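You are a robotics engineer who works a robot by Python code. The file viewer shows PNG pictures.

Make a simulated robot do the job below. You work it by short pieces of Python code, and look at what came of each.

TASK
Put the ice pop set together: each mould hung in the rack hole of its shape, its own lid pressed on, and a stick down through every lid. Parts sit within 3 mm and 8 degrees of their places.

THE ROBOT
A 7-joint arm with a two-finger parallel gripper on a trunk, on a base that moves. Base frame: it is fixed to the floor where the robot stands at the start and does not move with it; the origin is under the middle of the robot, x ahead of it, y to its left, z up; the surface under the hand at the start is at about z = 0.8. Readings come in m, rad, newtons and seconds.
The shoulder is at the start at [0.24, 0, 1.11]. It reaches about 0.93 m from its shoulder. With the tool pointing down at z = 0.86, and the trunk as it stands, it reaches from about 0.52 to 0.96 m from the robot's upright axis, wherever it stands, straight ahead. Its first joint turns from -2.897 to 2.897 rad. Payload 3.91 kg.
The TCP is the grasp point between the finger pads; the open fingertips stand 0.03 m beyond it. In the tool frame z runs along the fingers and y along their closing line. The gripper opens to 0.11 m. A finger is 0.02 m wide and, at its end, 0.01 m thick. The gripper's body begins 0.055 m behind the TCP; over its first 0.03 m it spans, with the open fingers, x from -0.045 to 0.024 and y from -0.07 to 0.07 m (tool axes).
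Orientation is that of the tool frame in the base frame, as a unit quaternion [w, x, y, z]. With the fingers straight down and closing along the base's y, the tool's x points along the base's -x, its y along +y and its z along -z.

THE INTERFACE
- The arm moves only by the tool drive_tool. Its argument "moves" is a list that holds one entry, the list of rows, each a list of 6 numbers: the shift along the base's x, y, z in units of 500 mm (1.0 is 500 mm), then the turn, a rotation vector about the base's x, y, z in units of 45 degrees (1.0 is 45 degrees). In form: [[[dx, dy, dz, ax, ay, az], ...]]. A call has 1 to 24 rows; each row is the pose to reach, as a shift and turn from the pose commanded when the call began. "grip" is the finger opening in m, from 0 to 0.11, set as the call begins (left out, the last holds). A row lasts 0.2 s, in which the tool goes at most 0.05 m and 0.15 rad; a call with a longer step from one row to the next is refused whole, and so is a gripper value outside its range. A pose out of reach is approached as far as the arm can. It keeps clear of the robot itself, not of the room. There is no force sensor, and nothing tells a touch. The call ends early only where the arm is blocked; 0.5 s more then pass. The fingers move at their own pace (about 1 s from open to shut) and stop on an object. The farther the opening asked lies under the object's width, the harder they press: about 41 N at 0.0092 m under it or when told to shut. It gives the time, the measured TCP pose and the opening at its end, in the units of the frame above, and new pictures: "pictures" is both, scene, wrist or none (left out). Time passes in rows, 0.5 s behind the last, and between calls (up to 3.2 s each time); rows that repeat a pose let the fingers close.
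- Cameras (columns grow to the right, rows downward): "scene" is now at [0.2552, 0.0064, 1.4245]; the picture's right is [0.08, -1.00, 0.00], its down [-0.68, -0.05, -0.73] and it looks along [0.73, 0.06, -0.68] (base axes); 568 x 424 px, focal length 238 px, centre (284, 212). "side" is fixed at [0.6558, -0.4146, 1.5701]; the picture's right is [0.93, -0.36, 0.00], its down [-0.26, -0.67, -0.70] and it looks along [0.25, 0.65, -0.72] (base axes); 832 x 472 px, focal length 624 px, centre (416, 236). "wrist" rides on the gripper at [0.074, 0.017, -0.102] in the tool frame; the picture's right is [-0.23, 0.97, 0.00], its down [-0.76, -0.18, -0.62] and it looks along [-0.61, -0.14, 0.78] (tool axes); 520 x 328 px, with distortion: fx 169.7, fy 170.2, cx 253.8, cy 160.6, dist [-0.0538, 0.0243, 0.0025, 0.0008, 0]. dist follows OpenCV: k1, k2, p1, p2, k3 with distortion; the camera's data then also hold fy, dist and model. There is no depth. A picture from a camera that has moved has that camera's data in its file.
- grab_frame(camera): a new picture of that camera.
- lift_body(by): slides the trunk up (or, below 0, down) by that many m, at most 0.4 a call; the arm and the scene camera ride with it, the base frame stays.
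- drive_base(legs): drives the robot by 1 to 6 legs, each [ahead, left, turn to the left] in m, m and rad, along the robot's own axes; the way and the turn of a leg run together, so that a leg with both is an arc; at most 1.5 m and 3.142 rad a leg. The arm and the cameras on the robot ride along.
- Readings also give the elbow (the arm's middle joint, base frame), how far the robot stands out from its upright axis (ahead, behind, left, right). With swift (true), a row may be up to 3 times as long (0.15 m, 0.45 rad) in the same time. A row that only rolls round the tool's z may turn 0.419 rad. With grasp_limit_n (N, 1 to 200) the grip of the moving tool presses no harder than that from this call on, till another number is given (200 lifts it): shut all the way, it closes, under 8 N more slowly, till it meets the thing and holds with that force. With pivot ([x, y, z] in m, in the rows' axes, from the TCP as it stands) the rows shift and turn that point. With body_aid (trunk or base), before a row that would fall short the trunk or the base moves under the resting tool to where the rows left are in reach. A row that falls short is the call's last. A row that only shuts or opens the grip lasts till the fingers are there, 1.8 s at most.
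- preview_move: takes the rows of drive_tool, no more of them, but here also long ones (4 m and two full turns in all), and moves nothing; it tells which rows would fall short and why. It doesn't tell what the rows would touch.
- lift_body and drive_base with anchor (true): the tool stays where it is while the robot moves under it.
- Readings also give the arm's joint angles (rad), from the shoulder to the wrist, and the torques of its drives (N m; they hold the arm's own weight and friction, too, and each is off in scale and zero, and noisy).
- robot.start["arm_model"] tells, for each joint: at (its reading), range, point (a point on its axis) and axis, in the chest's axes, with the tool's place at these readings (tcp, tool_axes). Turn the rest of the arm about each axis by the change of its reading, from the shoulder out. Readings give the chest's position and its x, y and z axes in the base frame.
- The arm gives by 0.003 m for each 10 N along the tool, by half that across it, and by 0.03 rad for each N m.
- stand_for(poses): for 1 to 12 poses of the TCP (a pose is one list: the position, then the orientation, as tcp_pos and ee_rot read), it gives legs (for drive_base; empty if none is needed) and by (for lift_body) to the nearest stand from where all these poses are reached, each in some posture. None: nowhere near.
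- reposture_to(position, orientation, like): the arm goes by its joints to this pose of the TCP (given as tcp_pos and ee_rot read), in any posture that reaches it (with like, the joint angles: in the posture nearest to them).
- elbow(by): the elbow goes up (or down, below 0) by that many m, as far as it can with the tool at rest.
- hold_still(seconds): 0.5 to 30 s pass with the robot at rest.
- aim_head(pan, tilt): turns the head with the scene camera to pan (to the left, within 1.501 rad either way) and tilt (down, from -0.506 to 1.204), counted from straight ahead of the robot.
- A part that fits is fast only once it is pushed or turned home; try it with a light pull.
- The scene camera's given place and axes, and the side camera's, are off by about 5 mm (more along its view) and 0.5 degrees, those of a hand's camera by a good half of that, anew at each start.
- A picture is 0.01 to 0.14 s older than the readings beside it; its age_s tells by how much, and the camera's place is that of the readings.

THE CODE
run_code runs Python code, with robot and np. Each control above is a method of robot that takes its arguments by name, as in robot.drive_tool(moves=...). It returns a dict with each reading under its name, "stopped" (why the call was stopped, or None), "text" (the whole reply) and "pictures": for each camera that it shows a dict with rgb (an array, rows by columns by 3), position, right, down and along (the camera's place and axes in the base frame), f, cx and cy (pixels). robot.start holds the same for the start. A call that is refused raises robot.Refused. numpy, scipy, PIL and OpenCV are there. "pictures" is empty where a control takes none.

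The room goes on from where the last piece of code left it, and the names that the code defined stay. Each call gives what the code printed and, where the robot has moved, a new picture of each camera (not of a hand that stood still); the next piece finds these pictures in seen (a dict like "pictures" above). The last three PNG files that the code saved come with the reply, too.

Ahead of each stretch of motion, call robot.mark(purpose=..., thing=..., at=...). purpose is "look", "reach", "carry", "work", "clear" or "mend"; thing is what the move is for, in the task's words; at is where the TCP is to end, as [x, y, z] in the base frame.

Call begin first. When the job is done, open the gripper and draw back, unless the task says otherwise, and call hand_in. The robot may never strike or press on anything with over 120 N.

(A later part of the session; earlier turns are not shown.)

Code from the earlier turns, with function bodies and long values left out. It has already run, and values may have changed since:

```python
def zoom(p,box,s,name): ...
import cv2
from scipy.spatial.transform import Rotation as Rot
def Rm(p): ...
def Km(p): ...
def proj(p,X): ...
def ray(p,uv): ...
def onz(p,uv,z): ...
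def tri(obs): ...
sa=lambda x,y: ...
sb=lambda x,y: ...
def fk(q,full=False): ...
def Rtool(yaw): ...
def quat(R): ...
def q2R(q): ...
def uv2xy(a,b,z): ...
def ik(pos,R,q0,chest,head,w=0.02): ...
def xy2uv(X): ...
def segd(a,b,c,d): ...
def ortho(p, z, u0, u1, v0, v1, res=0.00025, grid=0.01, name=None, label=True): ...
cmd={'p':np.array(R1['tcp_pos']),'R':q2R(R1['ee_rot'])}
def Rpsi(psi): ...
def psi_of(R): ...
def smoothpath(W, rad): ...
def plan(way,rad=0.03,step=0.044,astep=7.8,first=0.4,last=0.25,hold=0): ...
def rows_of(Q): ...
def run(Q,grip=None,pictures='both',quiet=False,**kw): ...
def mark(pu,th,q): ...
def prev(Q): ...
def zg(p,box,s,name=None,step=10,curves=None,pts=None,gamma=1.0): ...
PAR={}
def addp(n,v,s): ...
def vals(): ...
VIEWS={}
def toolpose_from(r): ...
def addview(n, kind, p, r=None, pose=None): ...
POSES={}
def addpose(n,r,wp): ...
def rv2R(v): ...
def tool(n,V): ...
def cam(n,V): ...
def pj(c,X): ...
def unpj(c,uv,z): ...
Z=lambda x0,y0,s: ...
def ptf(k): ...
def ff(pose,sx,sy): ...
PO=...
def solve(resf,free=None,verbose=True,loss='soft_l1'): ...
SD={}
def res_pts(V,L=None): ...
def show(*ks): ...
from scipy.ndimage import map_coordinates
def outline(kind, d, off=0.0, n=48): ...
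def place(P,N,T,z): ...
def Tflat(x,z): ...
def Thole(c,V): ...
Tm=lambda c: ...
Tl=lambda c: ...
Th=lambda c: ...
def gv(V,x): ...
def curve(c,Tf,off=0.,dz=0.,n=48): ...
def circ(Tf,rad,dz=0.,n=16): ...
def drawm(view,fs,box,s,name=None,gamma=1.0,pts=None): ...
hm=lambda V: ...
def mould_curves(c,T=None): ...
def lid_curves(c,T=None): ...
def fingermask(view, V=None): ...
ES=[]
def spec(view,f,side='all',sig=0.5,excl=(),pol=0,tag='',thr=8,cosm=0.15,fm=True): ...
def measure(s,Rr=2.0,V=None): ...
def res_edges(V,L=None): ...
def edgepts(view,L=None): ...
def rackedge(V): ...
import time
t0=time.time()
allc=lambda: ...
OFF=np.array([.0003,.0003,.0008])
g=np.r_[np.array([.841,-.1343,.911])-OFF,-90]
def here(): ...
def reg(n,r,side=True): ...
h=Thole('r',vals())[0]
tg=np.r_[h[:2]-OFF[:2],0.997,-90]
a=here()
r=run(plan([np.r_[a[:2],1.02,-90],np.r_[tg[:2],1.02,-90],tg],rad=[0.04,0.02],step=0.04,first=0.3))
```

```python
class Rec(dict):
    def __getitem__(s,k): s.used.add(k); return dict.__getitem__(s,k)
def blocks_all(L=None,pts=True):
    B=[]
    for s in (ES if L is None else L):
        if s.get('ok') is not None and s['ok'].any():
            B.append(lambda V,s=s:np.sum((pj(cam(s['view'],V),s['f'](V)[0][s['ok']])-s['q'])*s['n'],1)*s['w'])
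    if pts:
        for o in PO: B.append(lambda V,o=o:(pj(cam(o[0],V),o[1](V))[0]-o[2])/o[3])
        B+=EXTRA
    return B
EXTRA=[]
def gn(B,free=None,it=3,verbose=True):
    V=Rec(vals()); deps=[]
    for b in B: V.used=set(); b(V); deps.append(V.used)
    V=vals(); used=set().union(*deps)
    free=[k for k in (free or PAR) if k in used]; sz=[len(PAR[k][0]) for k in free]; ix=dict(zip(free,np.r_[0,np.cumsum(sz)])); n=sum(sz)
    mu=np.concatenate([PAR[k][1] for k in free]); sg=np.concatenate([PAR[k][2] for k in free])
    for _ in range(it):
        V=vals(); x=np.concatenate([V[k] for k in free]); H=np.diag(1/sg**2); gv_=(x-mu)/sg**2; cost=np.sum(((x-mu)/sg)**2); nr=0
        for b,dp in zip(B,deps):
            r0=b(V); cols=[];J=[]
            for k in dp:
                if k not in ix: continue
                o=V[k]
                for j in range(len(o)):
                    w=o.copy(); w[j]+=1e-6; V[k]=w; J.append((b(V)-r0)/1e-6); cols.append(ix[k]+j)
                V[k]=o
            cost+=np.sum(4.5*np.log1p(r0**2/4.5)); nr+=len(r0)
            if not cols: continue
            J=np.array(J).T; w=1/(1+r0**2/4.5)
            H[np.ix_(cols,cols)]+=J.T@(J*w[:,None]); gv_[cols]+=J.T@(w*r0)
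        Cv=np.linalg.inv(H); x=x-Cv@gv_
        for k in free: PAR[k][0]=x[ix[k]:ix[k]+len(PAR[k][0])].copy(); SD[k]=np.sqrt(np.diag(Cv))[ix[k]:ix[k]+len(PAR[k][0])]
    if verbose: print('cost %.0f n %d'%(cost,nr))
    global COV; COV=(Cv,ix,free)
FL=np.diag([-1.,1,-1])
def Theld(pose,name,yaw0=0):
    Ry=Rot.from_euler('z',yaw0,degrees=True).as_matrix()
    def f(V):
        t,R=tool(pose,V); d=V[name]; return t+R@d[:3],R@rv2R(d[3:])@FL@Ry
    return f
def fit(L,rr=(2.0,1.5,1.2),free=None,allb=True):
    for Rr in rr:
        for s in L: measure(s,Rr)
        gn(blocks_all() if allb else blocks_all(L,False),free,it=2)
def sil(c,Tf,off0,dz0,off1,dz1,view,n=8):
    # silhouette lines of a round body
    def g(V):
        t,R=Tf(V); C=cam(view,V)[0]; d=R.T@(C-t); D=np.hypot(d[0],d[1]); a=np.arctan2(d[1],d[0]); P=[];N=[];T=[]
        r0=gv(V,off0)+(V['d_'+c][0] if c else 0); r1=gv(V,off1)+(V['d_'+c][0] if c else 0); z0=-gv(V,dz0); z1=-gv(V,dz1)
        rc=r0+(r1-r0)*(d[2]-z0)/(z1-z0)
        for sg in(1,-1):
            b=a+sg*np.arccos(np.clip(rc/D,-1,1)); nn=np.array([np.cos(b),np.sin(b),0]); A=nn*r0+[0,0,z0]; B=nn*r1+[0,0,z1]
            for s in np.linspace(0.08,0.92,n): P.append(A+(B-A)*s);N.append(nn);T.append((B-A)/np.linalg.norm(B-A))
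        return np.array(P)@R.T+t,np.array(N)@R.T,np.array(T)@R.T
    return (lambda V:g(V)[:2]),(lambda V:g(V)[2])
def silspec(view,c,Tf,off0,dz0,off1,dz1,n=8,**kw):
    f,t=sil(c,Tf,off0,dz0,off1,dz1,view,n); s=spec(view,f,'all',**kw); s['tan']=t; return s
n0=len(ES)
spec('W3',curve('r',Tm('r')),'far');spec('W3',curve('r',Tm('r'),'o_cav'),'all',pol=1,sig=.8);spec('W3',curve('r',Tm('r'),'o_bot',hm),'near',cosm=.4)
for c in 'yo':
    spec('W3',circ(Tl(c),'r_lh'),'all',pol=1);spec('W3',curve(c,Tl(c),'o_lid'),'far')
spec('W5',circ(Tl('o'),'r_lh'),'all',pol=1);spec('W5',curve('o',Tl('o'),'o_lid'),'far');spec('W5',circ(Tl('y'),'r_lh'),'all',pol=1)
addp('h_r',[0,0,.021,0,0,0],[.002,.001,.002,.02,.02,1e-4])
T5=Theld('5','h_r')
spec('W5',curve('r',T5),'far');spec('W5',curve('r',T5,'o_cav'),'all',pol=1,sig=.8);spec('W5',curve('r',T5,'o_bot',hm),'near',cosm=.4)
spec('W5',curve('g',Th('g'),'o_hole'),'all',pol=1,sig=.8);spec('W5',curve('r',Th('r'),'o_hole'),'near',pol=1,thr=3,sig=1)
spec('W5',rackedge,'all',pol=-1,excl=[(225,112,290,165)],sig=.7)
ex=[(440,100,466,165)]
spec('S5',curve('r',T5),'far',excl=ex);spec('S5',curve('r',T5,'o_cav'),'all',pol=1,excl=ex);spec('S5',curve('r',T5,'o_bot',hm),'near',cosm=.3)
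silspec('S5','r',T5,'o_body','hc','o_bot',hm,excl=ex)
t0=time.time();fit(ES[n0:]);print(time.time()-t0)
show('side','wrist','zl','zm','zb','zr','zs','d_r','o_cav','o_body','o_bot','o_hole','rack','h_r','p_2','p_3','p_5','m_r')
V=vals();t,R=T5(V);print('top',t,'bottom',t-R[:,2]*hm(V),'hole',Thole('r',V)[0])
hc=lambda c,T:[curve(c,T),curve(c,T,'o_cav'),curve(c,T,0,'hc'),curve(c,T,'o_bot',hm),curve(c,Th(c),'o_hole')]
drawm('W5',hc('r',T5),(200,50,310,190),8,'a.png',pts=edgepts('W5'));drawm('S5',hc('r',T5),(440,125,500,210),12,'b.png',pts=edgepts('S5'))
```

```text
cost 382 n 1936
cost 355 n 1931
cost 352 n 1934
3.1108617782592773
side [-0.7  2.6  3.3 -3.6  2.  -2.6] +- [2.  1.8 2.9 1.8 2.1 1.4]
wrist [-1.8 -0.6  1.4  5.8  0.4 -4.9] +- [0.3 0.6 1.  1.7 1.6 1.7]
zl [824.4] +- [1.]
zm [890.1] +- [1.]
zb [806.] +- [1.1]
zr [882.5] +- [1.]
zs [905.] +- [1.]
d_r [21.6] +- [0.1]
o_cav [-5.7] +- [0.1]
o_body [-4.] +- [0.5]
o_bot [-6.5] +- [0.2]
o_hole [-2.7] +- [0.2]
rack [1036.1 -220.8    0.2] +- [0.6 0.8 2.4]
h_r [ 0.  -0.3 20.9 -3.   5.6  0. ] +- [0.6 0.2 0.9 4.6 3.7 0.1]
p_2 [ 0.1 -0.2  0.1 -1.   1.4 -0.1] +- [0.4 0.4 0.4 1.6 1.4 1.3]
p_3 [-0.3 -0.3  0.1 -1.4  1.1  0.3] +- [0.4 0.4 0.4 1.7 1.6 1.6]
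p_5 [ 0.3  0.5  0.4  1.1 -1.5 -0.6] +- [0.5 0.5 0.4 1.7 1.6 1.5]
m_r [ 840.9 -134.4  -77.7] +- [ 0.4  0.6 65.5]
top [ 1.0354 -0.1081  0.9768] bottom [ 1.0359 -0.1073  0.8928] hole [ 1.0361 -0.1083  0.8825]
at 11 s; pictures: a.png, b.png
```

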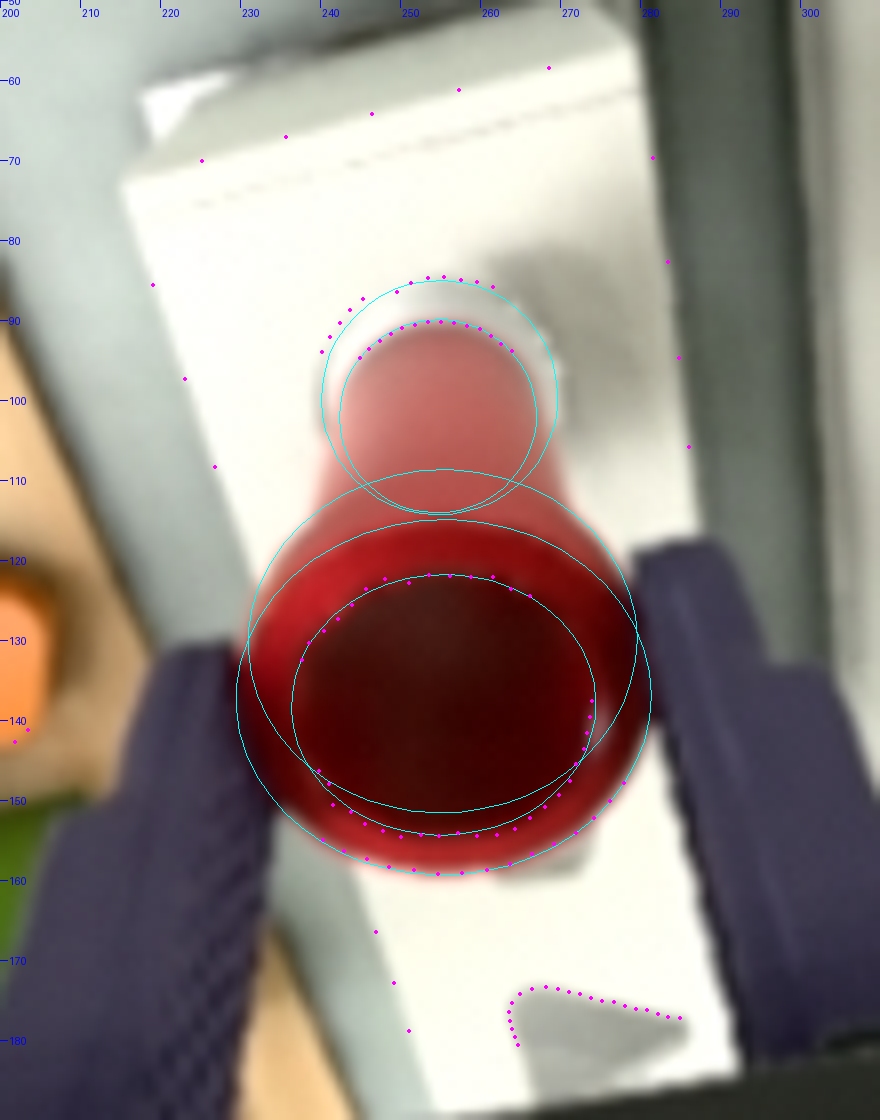

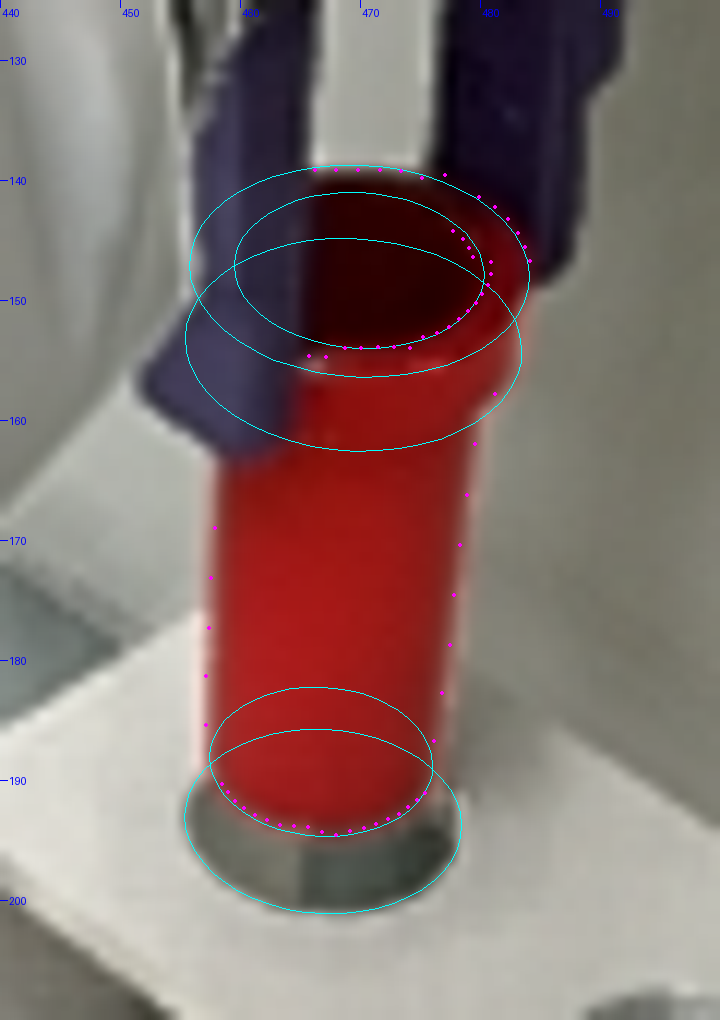

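```python
a=here(); tg=np.r_[a[0]+.0006,a[1]-.0003,0.914,-90]
mark("carry","red mould",tg)
r=run(plan([np.r_[tg[:2],0.99,-90],tg],rad=0.002,step=0.022,first=0.4,last=0.2)); reg('6',r)
T6=Theld('6','h_r')
drawm('W6',hc('r',T6),(200,70,310,190),8,'a.png');drawm('S6',hc('r',T6),(430,150,510,240),11,'b.png')
```

```text
#4 t 12.4 cmd [  1.0365  -0.1088   0.914  -90.    ] err mm [-1.2  0.1  1.5] deg [ 0.13 -0.19  0.19] w 0.0413 stop None
   q [0.593, 1.644, -1.656, 1.143, -1.47, 1.52, -1.028] tau [0.19, 23.69, 4.6, 0.12, 0.16, -0.11, 0.22] trunk [-0.625, 0.057]
at 12 s; pictures: scene, wrist, side, a.png, b.png
```

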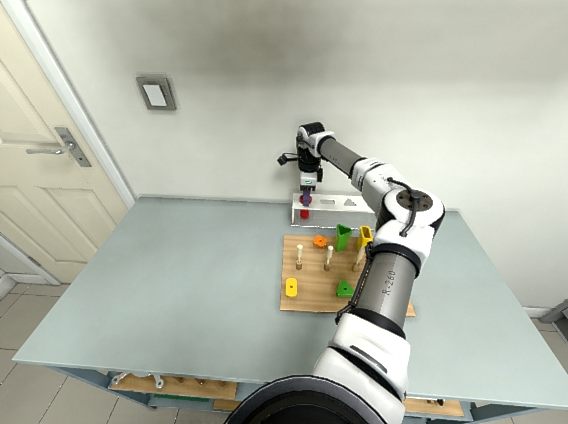

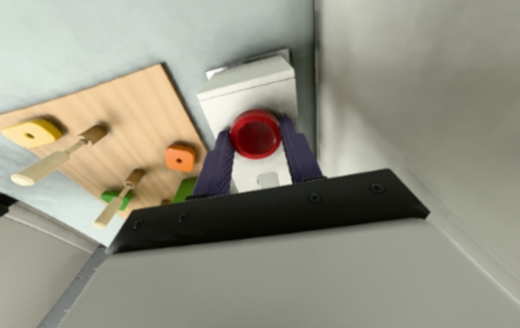

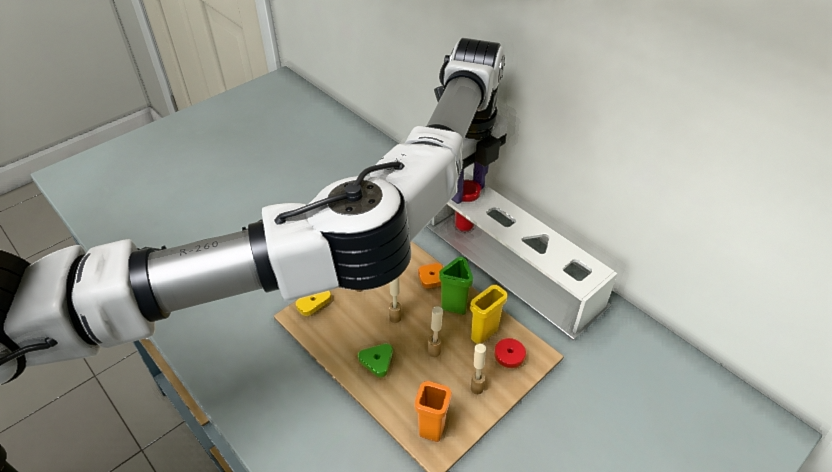

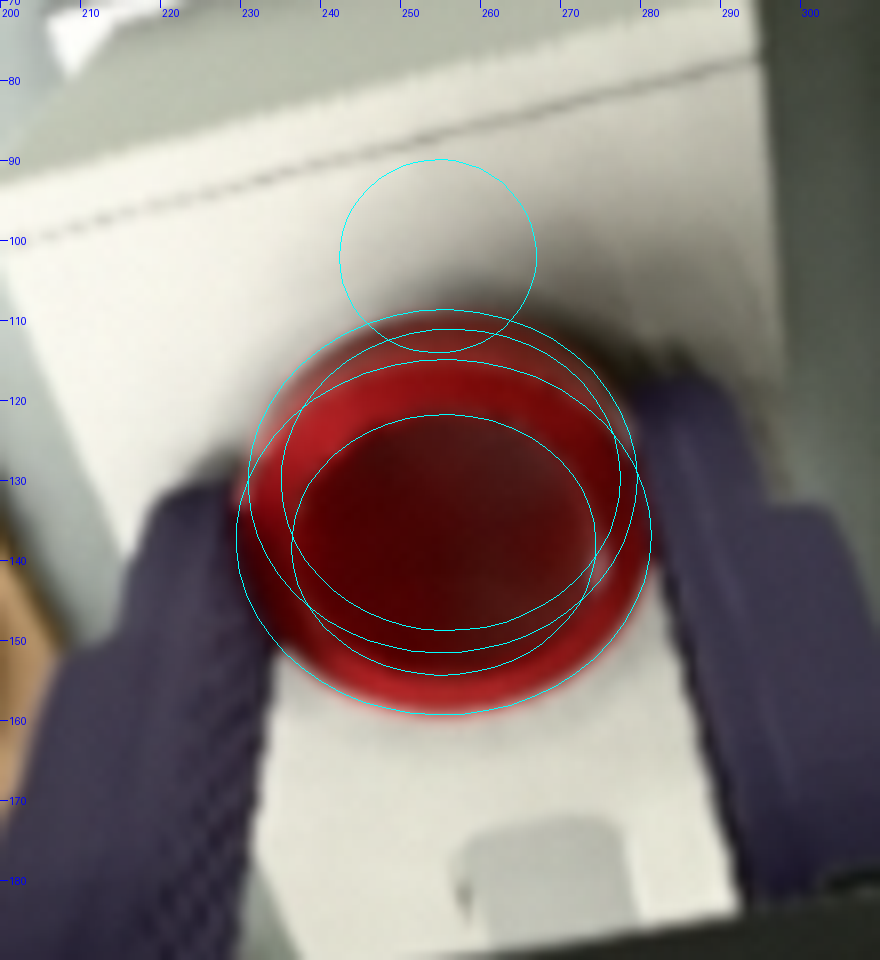

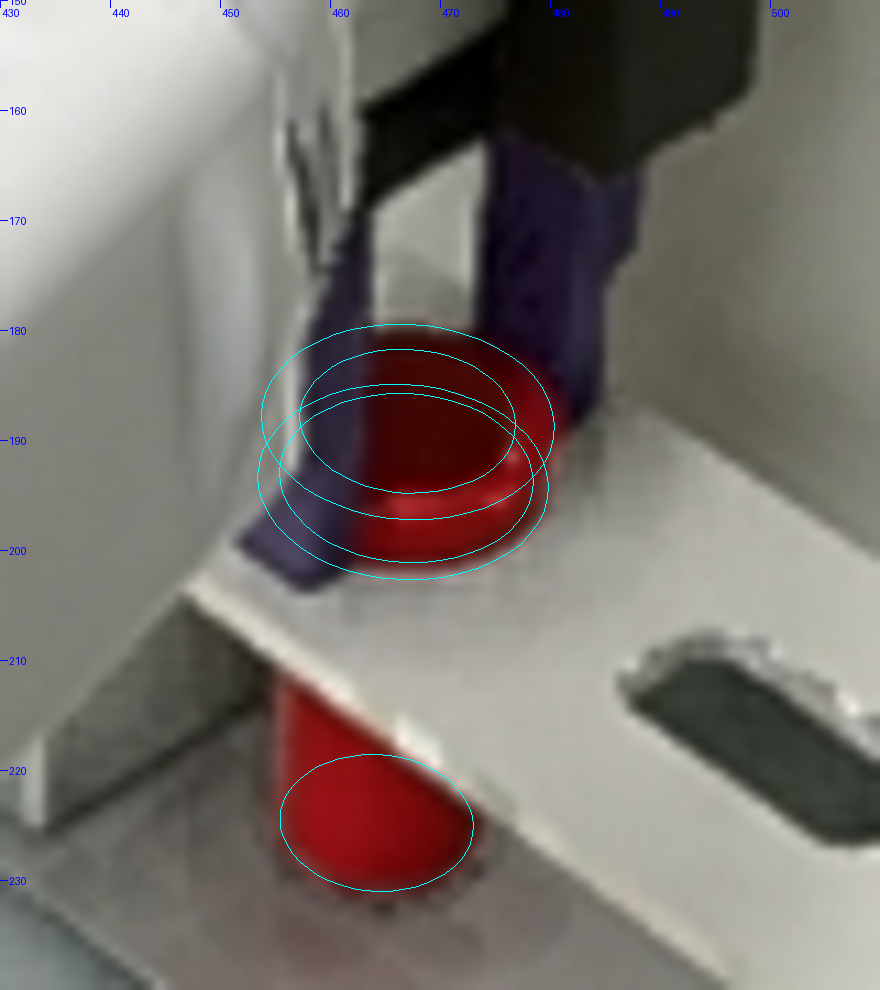

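```python
OFF=np.array([-.0002,.0002,.0009])
a=here()
mark("clear","red mould",np.r_[a[:2],0.96])
r=run(a,grip=0.061,pictures='none',quiet=True)
V=vals(); m=V['m_g']; d=V['d_g']; e=((2*d[0]-d[1])-d[0])/2
g=np.r_[np.array([m[0]+e*np.cos(m[2]),m[1]+e*np.sin(m[2]),.911])-OFF,np.degrees(m[2])-90]
print(g,e)
mark("reach","green mould",g)
r=run(plan([np.r_[a[:2],0.975,-90],np.r_[g[:2],0.975,g[3]],g],rad=0.035,step=0.04,first=0.3)); reg('7',r)
drawm('W7',allc(),(140,20,400,200),6,'a.png');drawm('S7',[curve('r',Th('r'),0,-.012),curve('r',Th('r'),'o_cav',-.012),curve('r',Th('r'))],(430,150,510,240),8,'b.png')
```

```text
#5 t 13.1 cmd [  1.0365  -0.1088   0.914  -90.    ] err mm [-1.3 -0.1  1.5] deg [ 0.13 -0.19  0.1 ] w 0.0615 stop None
[  0.9057  -0.2197   0.9101 -58.2395] 0.00454172012868247
#6 t 15.6 cmd [  0.9057  -0.2197   0.9101 -58.2395] err mm [ 0.3 -0.3  0.1] deg [-0.07 -0.09  0.04] w 0.0615 stop None
   q [1.087, 1.648, -1.627, 1.7, -1.503, 1.503, -1.517] tau [-0.73, 19.02, 5.67, 0.14, 0.2, -0.12, 0.23] trunk [-0.625, 0.057]
at 16 s; pictures: scene, wrist, side, a.png, b.png
```

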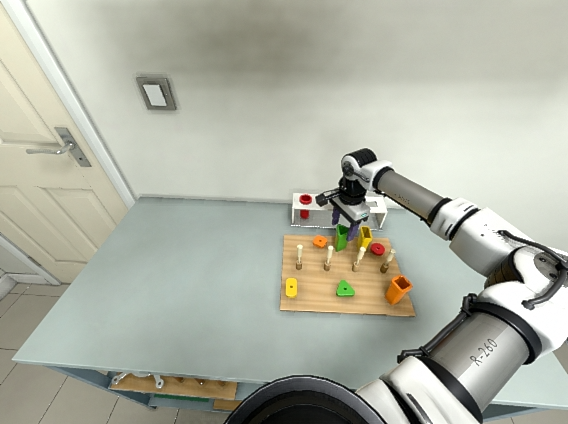

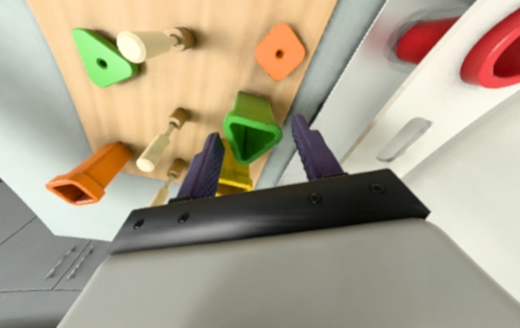

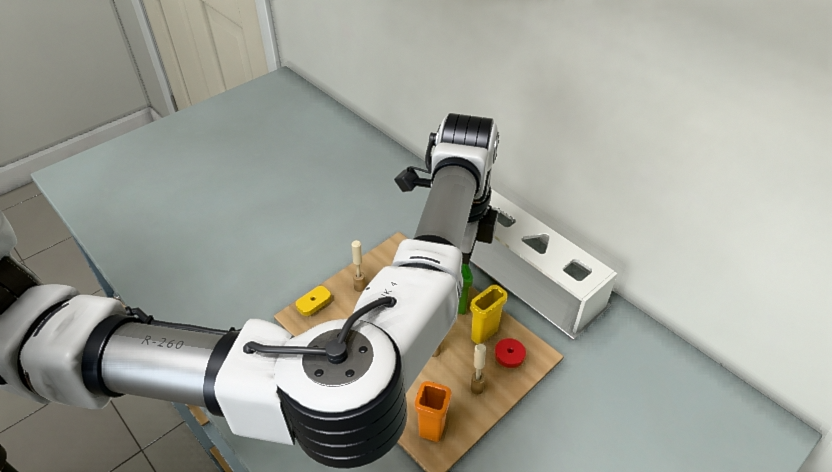

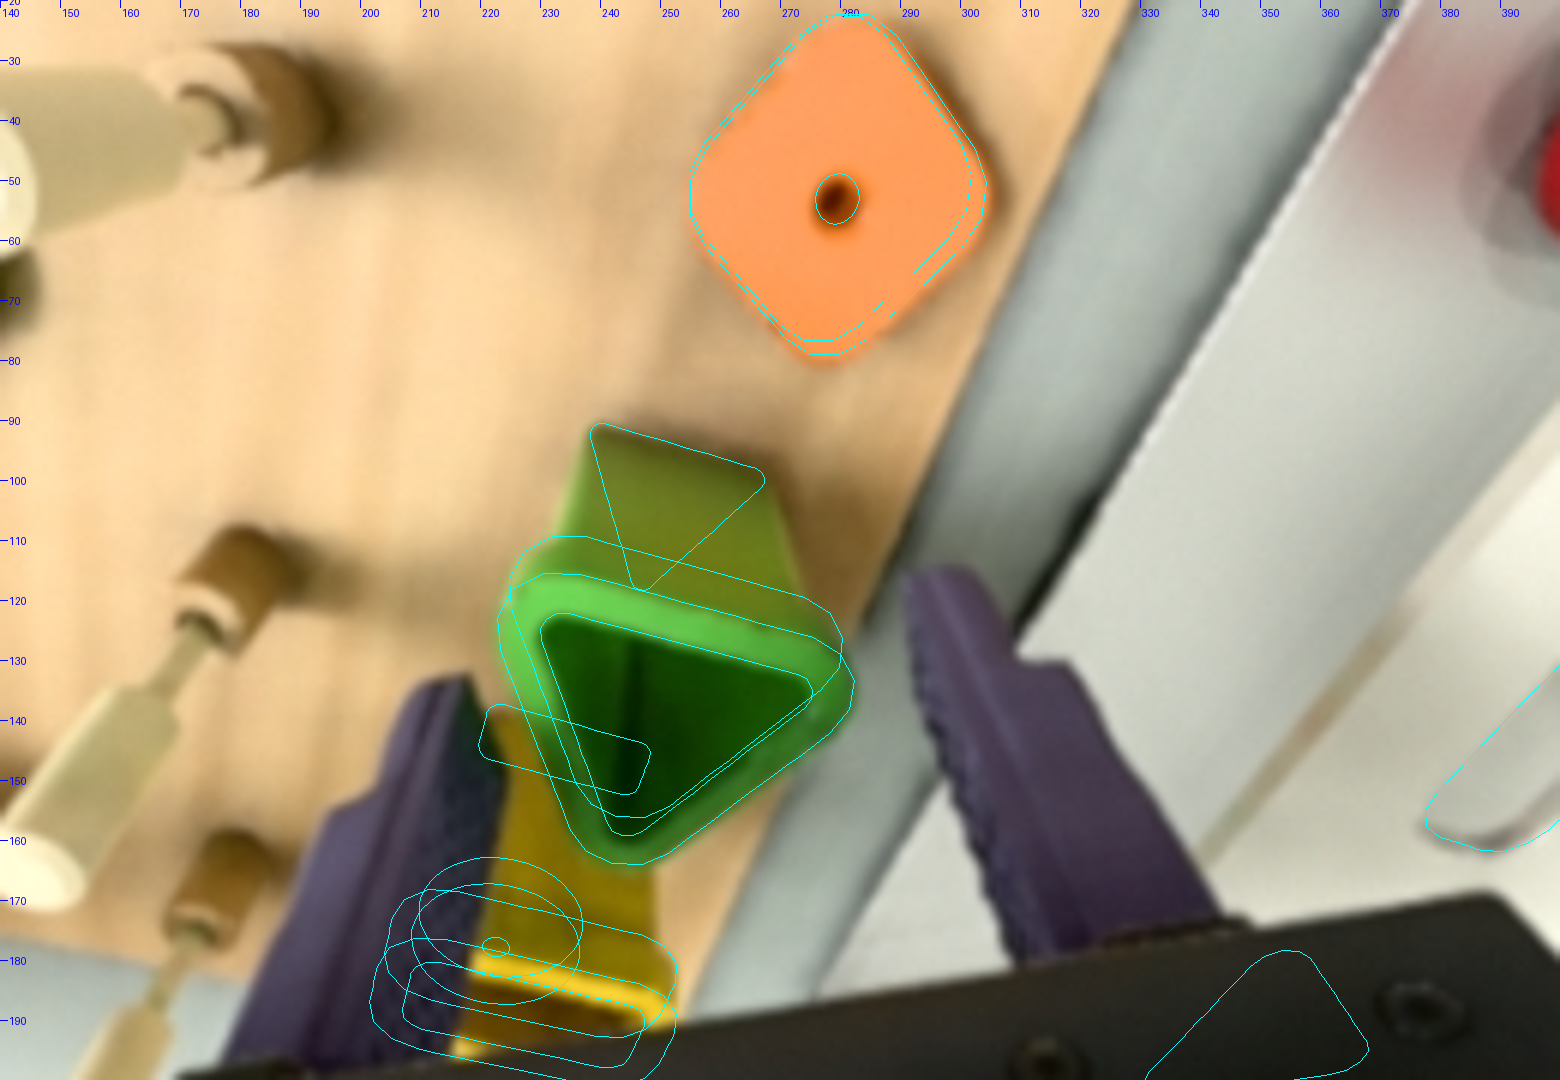

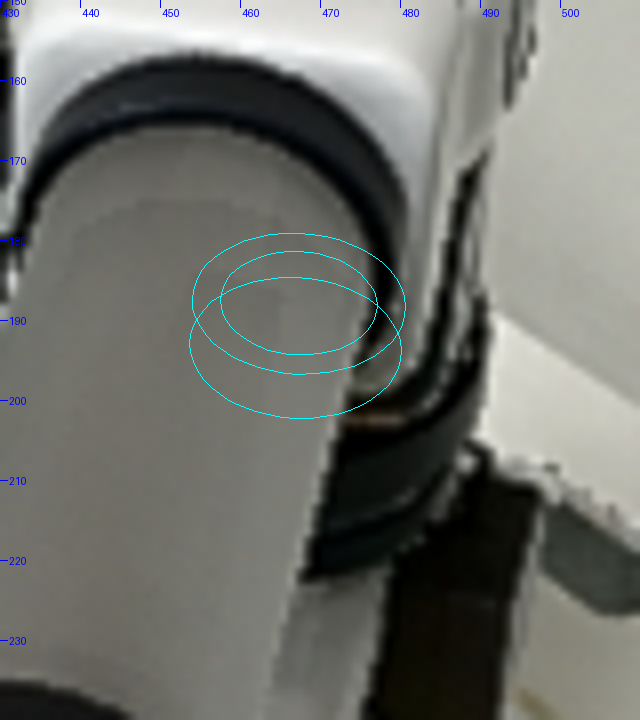

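```python
n0=len(ES)
spec('W7',curve('g',Tm('g')),'far',excl=[(215,135,245,170)]);spec('W7',curve('g',Tm('g'),'o_cav'),'all',pol=1);spec('W7',curve('g',Tm('g'),'o_bot',hm),'near',cosm=.4,sig=.8)
spec('W7',curve('o',Tm('o')),'far');spec('W7',curve('o',Tm('o'),'o_cav'),'all',pol=1)
for c in 'go':
    spec('W7',circ(Tl(c),'r_lh'),'all',pol=1);spec('W7',curve(c,Tl(c),'o_lid'),'far',excl=[(113,28,150,65)])
fit(ES[n0:]); show('m_g','m_o','l_o','l_g','p_7','d_g','wrist')
V=vals(); t,R=tool('7',V); tm,Rm_=Tm('g')(V); print('in tool',R.T@(tm-t),np.degrees(V['m_g'][2])-90)
assert abs((R.T@(tm-t))[0])<.0015
r=run(here(),grip=0.0,pictures='none')
assert 0.040<r['gripper_width']<0.048
h,Rh=Thole('g',V); e=(V['d_g'][0]-V['d_g'][1])/2
tg=np.r_[h[0]+e-OFF[0]+.0004,h[1]-OFF[1],0.997,-90]
mark("carry","green mould",np.r_[tg[:2],0.915])
a=here()
r=run(plan([np.r_[a[:2],1.02,a[3]],np.r_[tg[:2],1.02,-90],tg],rad=[0.035,0.02],step=0.04,first=0.3)); reg('8',r)
addp('h_g',[0,-e,.021,0,0,0],[.002,.001,.002,.02,.02,.03]); T8=Theld('8','h_g',90)
drawm('W8',hc('g',T8),(200,50,310,190),8,'a.png');drawm('S8',hc('g',T8),(505,170,585,265),11,'b.png')
```

```text
cost 492 n 2171
cost 475 n 2169
cost 454 n 2165
m_g [ 901.7 -221.8  564.3] +- [0.4 0.6 6. ]
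m_o [ 736.4 -346.4  523.6] +- [ 0.6  0.7 11.6]
l_o [ 910.7 -160.5 -469.7] +- [ 0.4  0.5 11.5]
l_g [ 748.3 -220.9  113.3] +- [ 0.5  0.6 10.7]
p_7 [-0.2  0.3 -0.4  1.5  0.7  0.3] +- [0.4 0.4 0.4 1.5 1.5 1.4]
d_g [17.9  8.9] +- [0.1 0.2]
wrist [-1.8 -0.5  1.5  4.5 -0.1 -5. ] +- [0.3 0.6 0.9 1.4 1.4 1.5]
in tool [ 0.0004 -0.0046  0.0196] -57.66710936813903
#7 t 16.9 cmd [  0.9057  -0.2197   0.9101 -58.2395] err mm [ 0.3 -0.2  0. ] deg [-0.07 -0.09  0.04] w 0.0441 stop None
   q [1.087, 1.648, -1.627, 1.7, -1.503, 1.503, -1.517] tau [-0.29, 19.65, 5.5, 0.34, 0.25, -0.05, 0.24] trunk [-0.625, 0.057]
#8 t 19.3 cmd [  1.0415  -0.2585   0.997  -90.    ] err mm [0.6 0.1 1.6] deg [0.09 0.06 0.1 ] w 0.0441 stop None
   q [0.71, 1.744, -1.609, 0.918, -1.408, 1.648, -1.361] tau [-1.41, 25.08, 3.9, -0.5, 0.19, -0.1, 0.2] trunk [-0.625, 0.057]
at 19 s; pictures: scene, wrist, side, a.png, b.png
```

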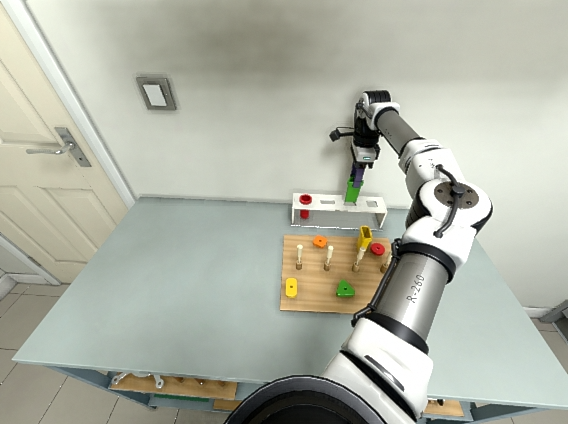

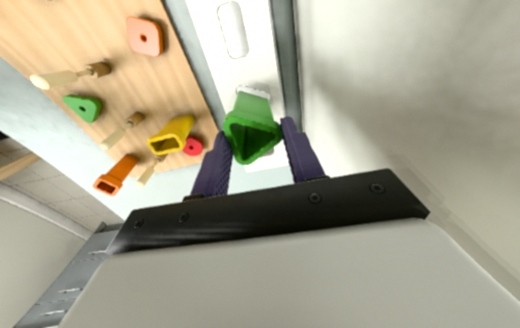

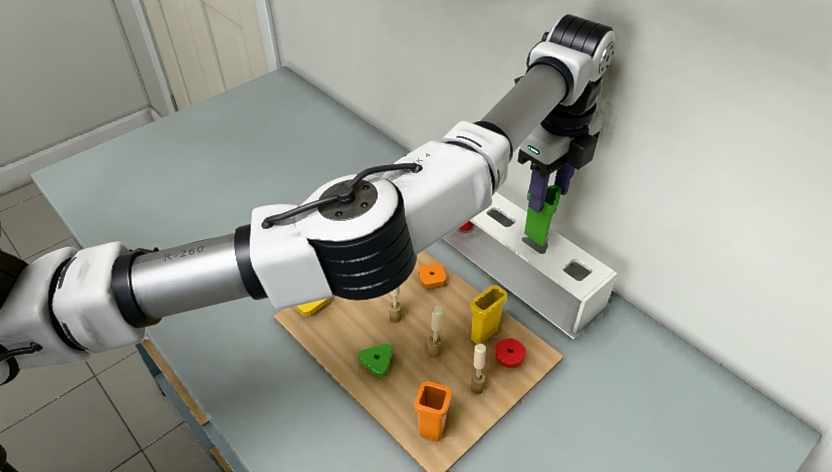

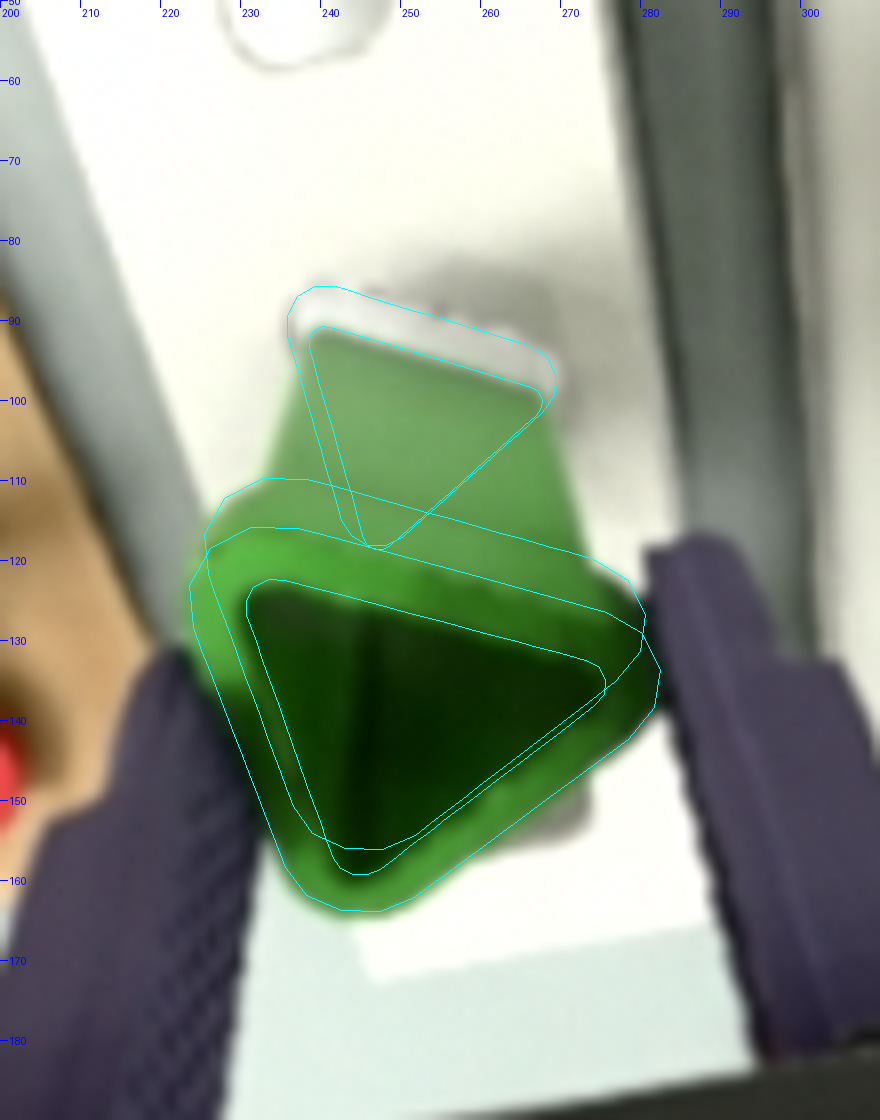

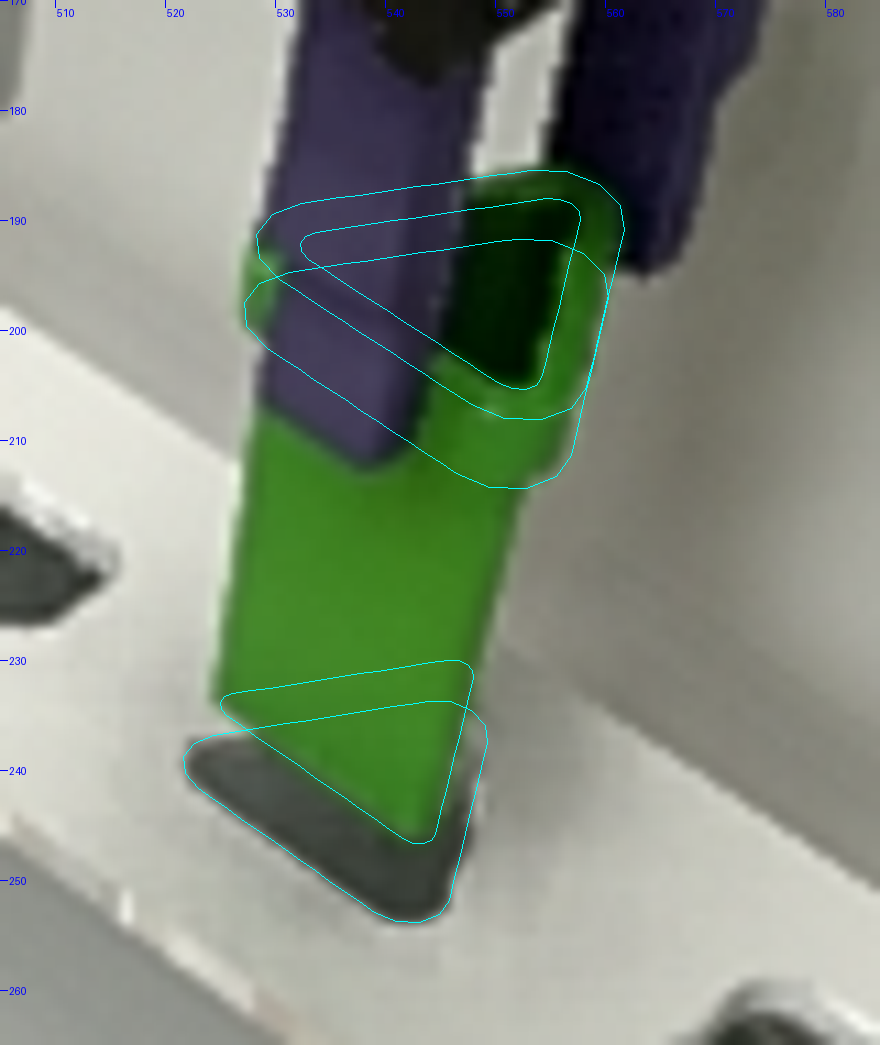

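```python
def sidemask(view,pose):
    # pixels of a fixed view covered by the near finger
    V=vals(); c=cam(view,V); t,R=tool(pose,V); g=POSES[pose][2]/2; s=np.sign((R.T@(c[0]-t))[1])
    m=np.zeros(VIEWS[view]['img'].shape[:2],np.uint8)
    for b in [(-.0105,.0105,s*(g-.0003),s*(g+.0105),.005,.0305),(-.0105,.0105,s*(g-.0003),s*(g+.017),-.055,.01)]:
        X=np.array([[x,y,z] for x in b[:2] for y in b[2:4] for z in b[4:]])@R.T+t
        cv2.fillConvexPoly(m,cv2.convexHull((pj(c,X)-.5).round().astype(np.int32)),1)
    m=cv2.dilate(m,np.ones((3,3),np.uint8))
    return lambda q:m[np.clip(q[:,1].astype(int),0,m.shape[0]-1),np.clip(q[:,0].astype(int),0,m.shape[1]-1)]>0
def hullmask(view,fs,grow=1.5):
    V=vals(); c=cam(view,V); P=cv2.convexHull(np.concatenate([pj(c,f(V)[0]) for f in fs]).astype(np.float32))
    return lambda q:np.array([cv2.pointPolygonTest(P,(float(a),float(b)),True)>-grow for a,b in q])
def report(c,T,Tt):
    V=vals(); t,R=T(V); h,Rh=Tt(V); b=t-R[:,2]*hm(V)
    rv=np.degrees(Rot.from_matrix(R@Rh.T).as_rotvec())
    print('top-target',((t-h)*1000).round(2),'bottom-target',((b-h)*1000).round(2),'rot',rv.round(2)); return t-h,b-h,rv
def fit_mould(c,n,T,side=True):
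    n0=len(ES); W='W'+n; S='S'+n
    spec(W,curve(c,T),'far');spec(W,curve(c,T,'o_cav'),'all',pol=1,sig=.7);spec(W,curve(c,T,'o_bot',hm),'near',cosm=.4)
    hmk=hullmask(W,[curve(c,T),curve(c,T,0,'hc'),curve(c,T,'o_bot',hm)],2.5)
    spec(W,rackedge,'all',pol=-1,excl=[hmk],sig=.7)
    for k in 'rygo':
        if k in LIDS: spec(W,circ(Tl(k),'r_lh'),'all',pol=1,thr=15)
    if side:
        ex=[sidemask(S,n)]
        spec(S,curve(c,T),'far',excl=ex,sig=.8);spec(S,curve(c,T,'o_cav'),'all',pol=1,excl=ex);spec(S,curve(c,T,'o_bot',hm),'near',cosm=.3)
    fit(ES[n0:])
    drawm(W,hc(c,T),(200,50,310,190),7,'a.png',pts=edgepts(W))
    if side:
        q=pj(cam(S,vals()),T(vals())[0])[0]; drawm(S,hc(c,T),(q[0]-40,q[1]-25,q[0]+35,q[1]+70),9,'b.png',pts=edgepts(S))
LIDS='rgo'
fit_mould('g','8',T8); show('h_g','p_8','rack','zr','d_g')
dt,db,rv=report('g',T8,Th('g'))
a=here()
if np.abs(dt[:2]).max()<.002 and np.abs(db[:2]).max()<.0025 and abs(rv[2])<3:
    tg=np.r_[a[:2]-dt[:2]*.8-db[:2]*.2,a[2]-(dt[2]-.012)-.001,a[3]-rv[2]]
    mark("carry","green mould",tg)
    r=run(plan([np.r_[tg[:2],0.99,tg[3]],tg],rad=0.002,step=0.022,first=0.4,last=0.2)); reg('9',r)
    T9=Theld('9','h_g',90); drawm('S9',hc('g',T9),(500,205,580,295),9,'c.png')
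```

```text
cost 477 n 2342
cost 484 n 2343
cost 478 n 2344
h_g [ 0.2 -4.6 19.9 -3.3  0.3 -0.6] +- [0.5 0.2 0.9 5.6 4.3 7.7]
p_8 [-0.4 -0.  -0.5 -0.1 -0.9  0.1] +- [0.4 0.4 0.4 1.6 1.5 1.5]
rack [1036.7 -221.     1.1] +- [0.4 0.6 2. ]
zr [882.2] +- [0.9]
d_g [18.   8.9] +- [0.1 0.2]
top-target [ 0.17  0.39 95.99] bottom-target [ 0.24  0.86 11.81] rot [ 0.32 -0.05  0.07]
#9 t 21.0 cmd [  1.0413  -0.259    0.912  -90.0683] err mm [0.3 1.  2.9] deg [ 0.04 -0.25  0.26] w 0.0441 stop None
   q [0.737, 1.635, -1.663, 0.979, -1.466, 1.525, -1.335] tau [-0.41, 22.77, 3.23, -0.33, 0.23, 0.05, 0.14] trunk [-0.625, 0.057]
at 21 s; pictures: scene, wrist, side, a.png, b.png, c.png
```

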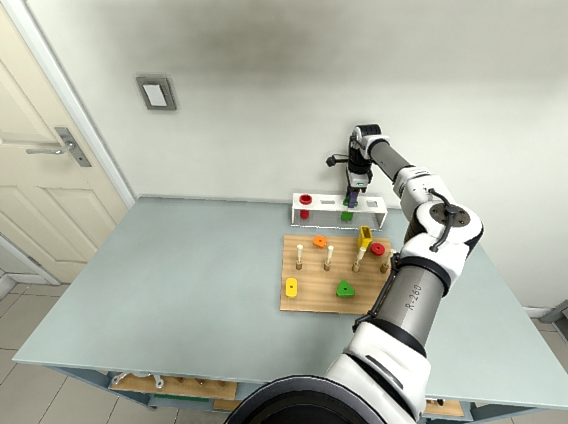

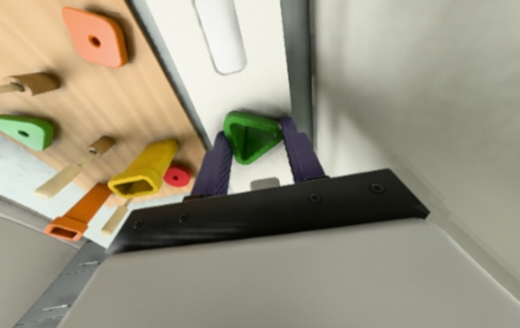

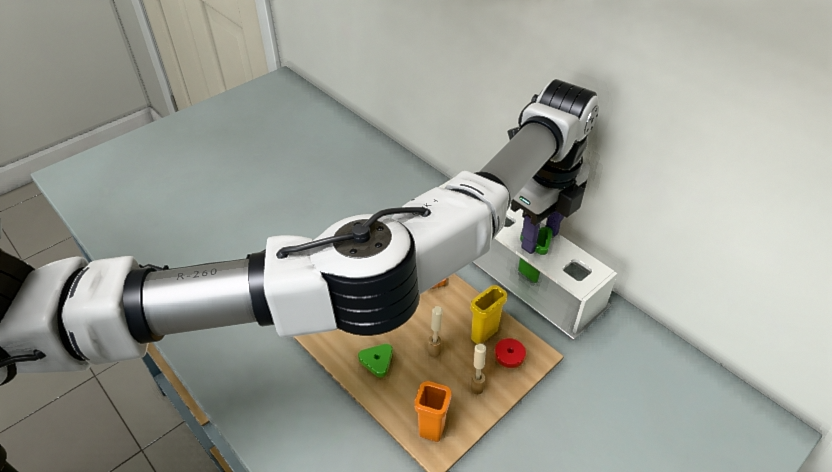

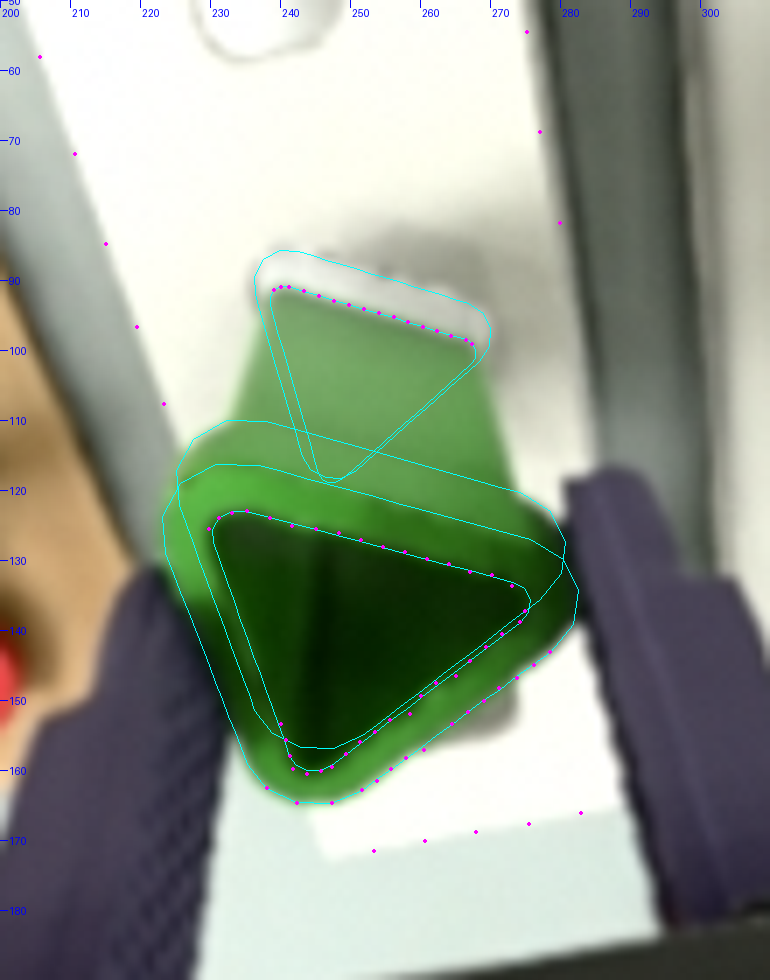

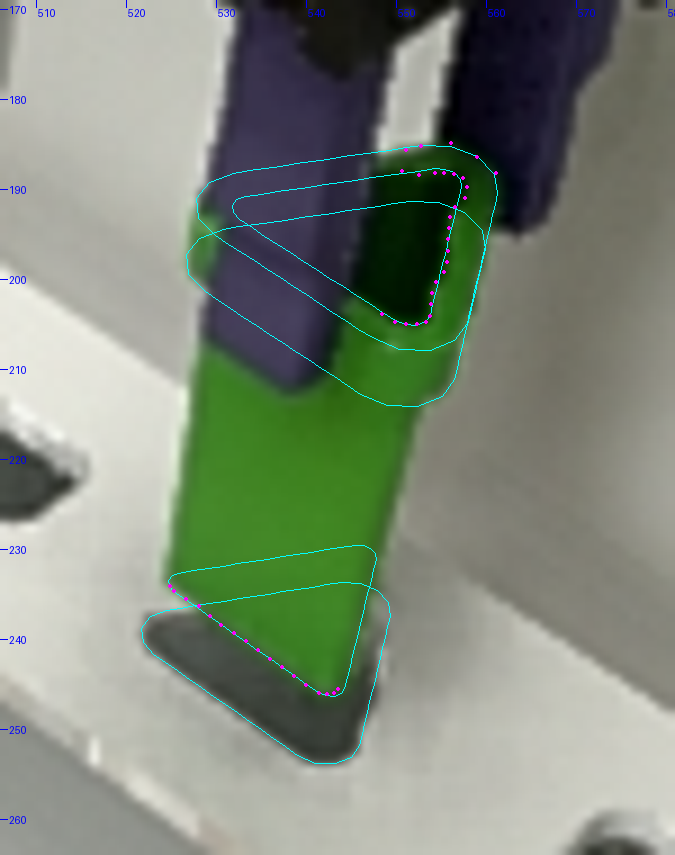

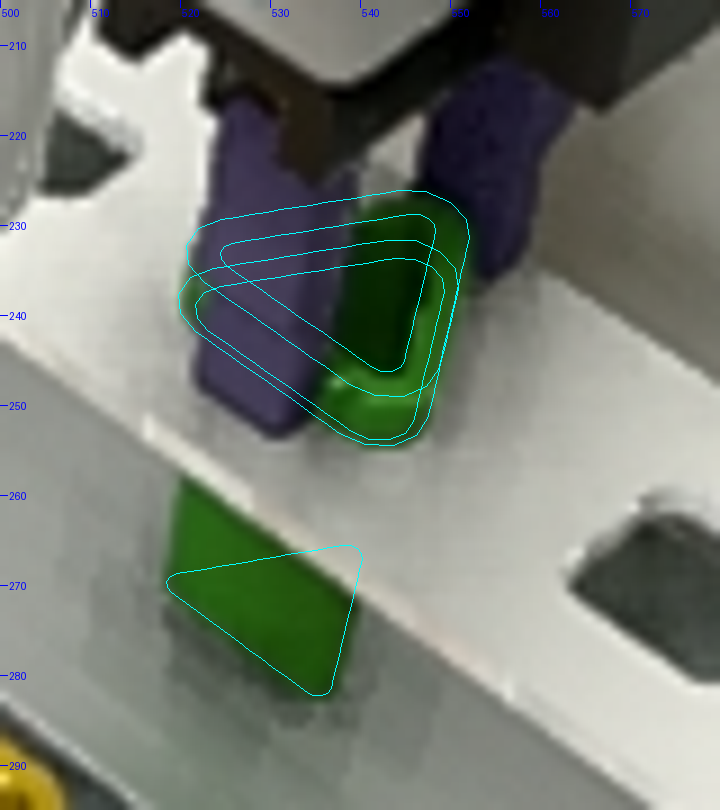

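```python
a=here()
mark("clear","green mould",np.r_[a[:2],0.96])
r=run(a,grip=0.056,pictures='none',quiet=True)
OFF=np.array([0,.0001,.0005])
V=vals(); m=V['m_y']
g=np.r_[np.array([m[0],m[1],.911])-OFF,np.degrees(m[2])]
mark("reach","yellow mould",g)
r=run(plan([np.r_[a[:2],0.97,a[3]],np.r_[g[:2],0.97,g[3]],g],rad=0.03,step=0.04,first=0.3)); reg('10',r)
n0=len(ES)
spec('W10',curve('y',Tm('y')),'far');spec('W10',curve('y',Tm('y'),'o_cav'),'all',pol=1);spec('W10',curve('y',Tm('y'),'o_bot',hm),'near',cosm=.4,sig=.8)
spec('W10',circ(Tl('r'),'r_lh'),'all',pol=1);spec('W10',curve('r',Tl('r'),'o_lid'),'far');spec('W10',circ(Tl('o'),'r_lh'),'all',pol=1)
fit(ES[n0:]); show('m_y','l_r','p_10','d_y')
V=vals(); t,R=tool('10',V); tm,Rm_=Tm('y')(V); print('in tool',R.T@(tm-t),np.degrees(V['m_y'][2]))
drawm('W10',mould_curves('y')+lid_curves('r')+lid_curves('o'),(140,40,420,200),5,'a.png',pts=edgepts('W10'))
```

```text
#10 t 21.8 cmd [  1.0413  -0.259    0.912  -90.0683] err mm [0.  0.8 2.9] deg [-0.09 -0.06  0.1 ] w 0.0562 stop None
#11 t 25.4 cmd [ 0.8975 -0.2883  0.9105 -0.3712] err mm [-1.3  0.2  0.5] deg [ 0.2  -0.16 -0.01] w 0.0562 stop None
   q [1.192, 1.625, -1.606, 1.651, -1.518, 1.531, -2.677] tau [-0.47, 19.9, 5.7, 0.6, 0.2, -0.03, 0.25] trunk [-0.625, 0.057]
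cost 531 n 2479
cost 529 n 2479
cost 530 n 2479
m_y [ 897.7 -288.5   -4.8] +- [0.4 0.4 6.2]
l_r [ 894.4 -339.7   44. ] +- [ 0.4  0.5 68.5]
p_10 [-0.1  0.4  0.2  0.  -0.4 -0.5] +- [0.4 0.4 0.4 1.6 1.8 1.6]
d_y [26.7 14.6 10. ] +- [0.1 0.1 0.4]
in tool [-0.0016 -0.0008  0.0214] -0.2729255596303798
at 25 s; pictures: scene, wrist, side, a.png
```

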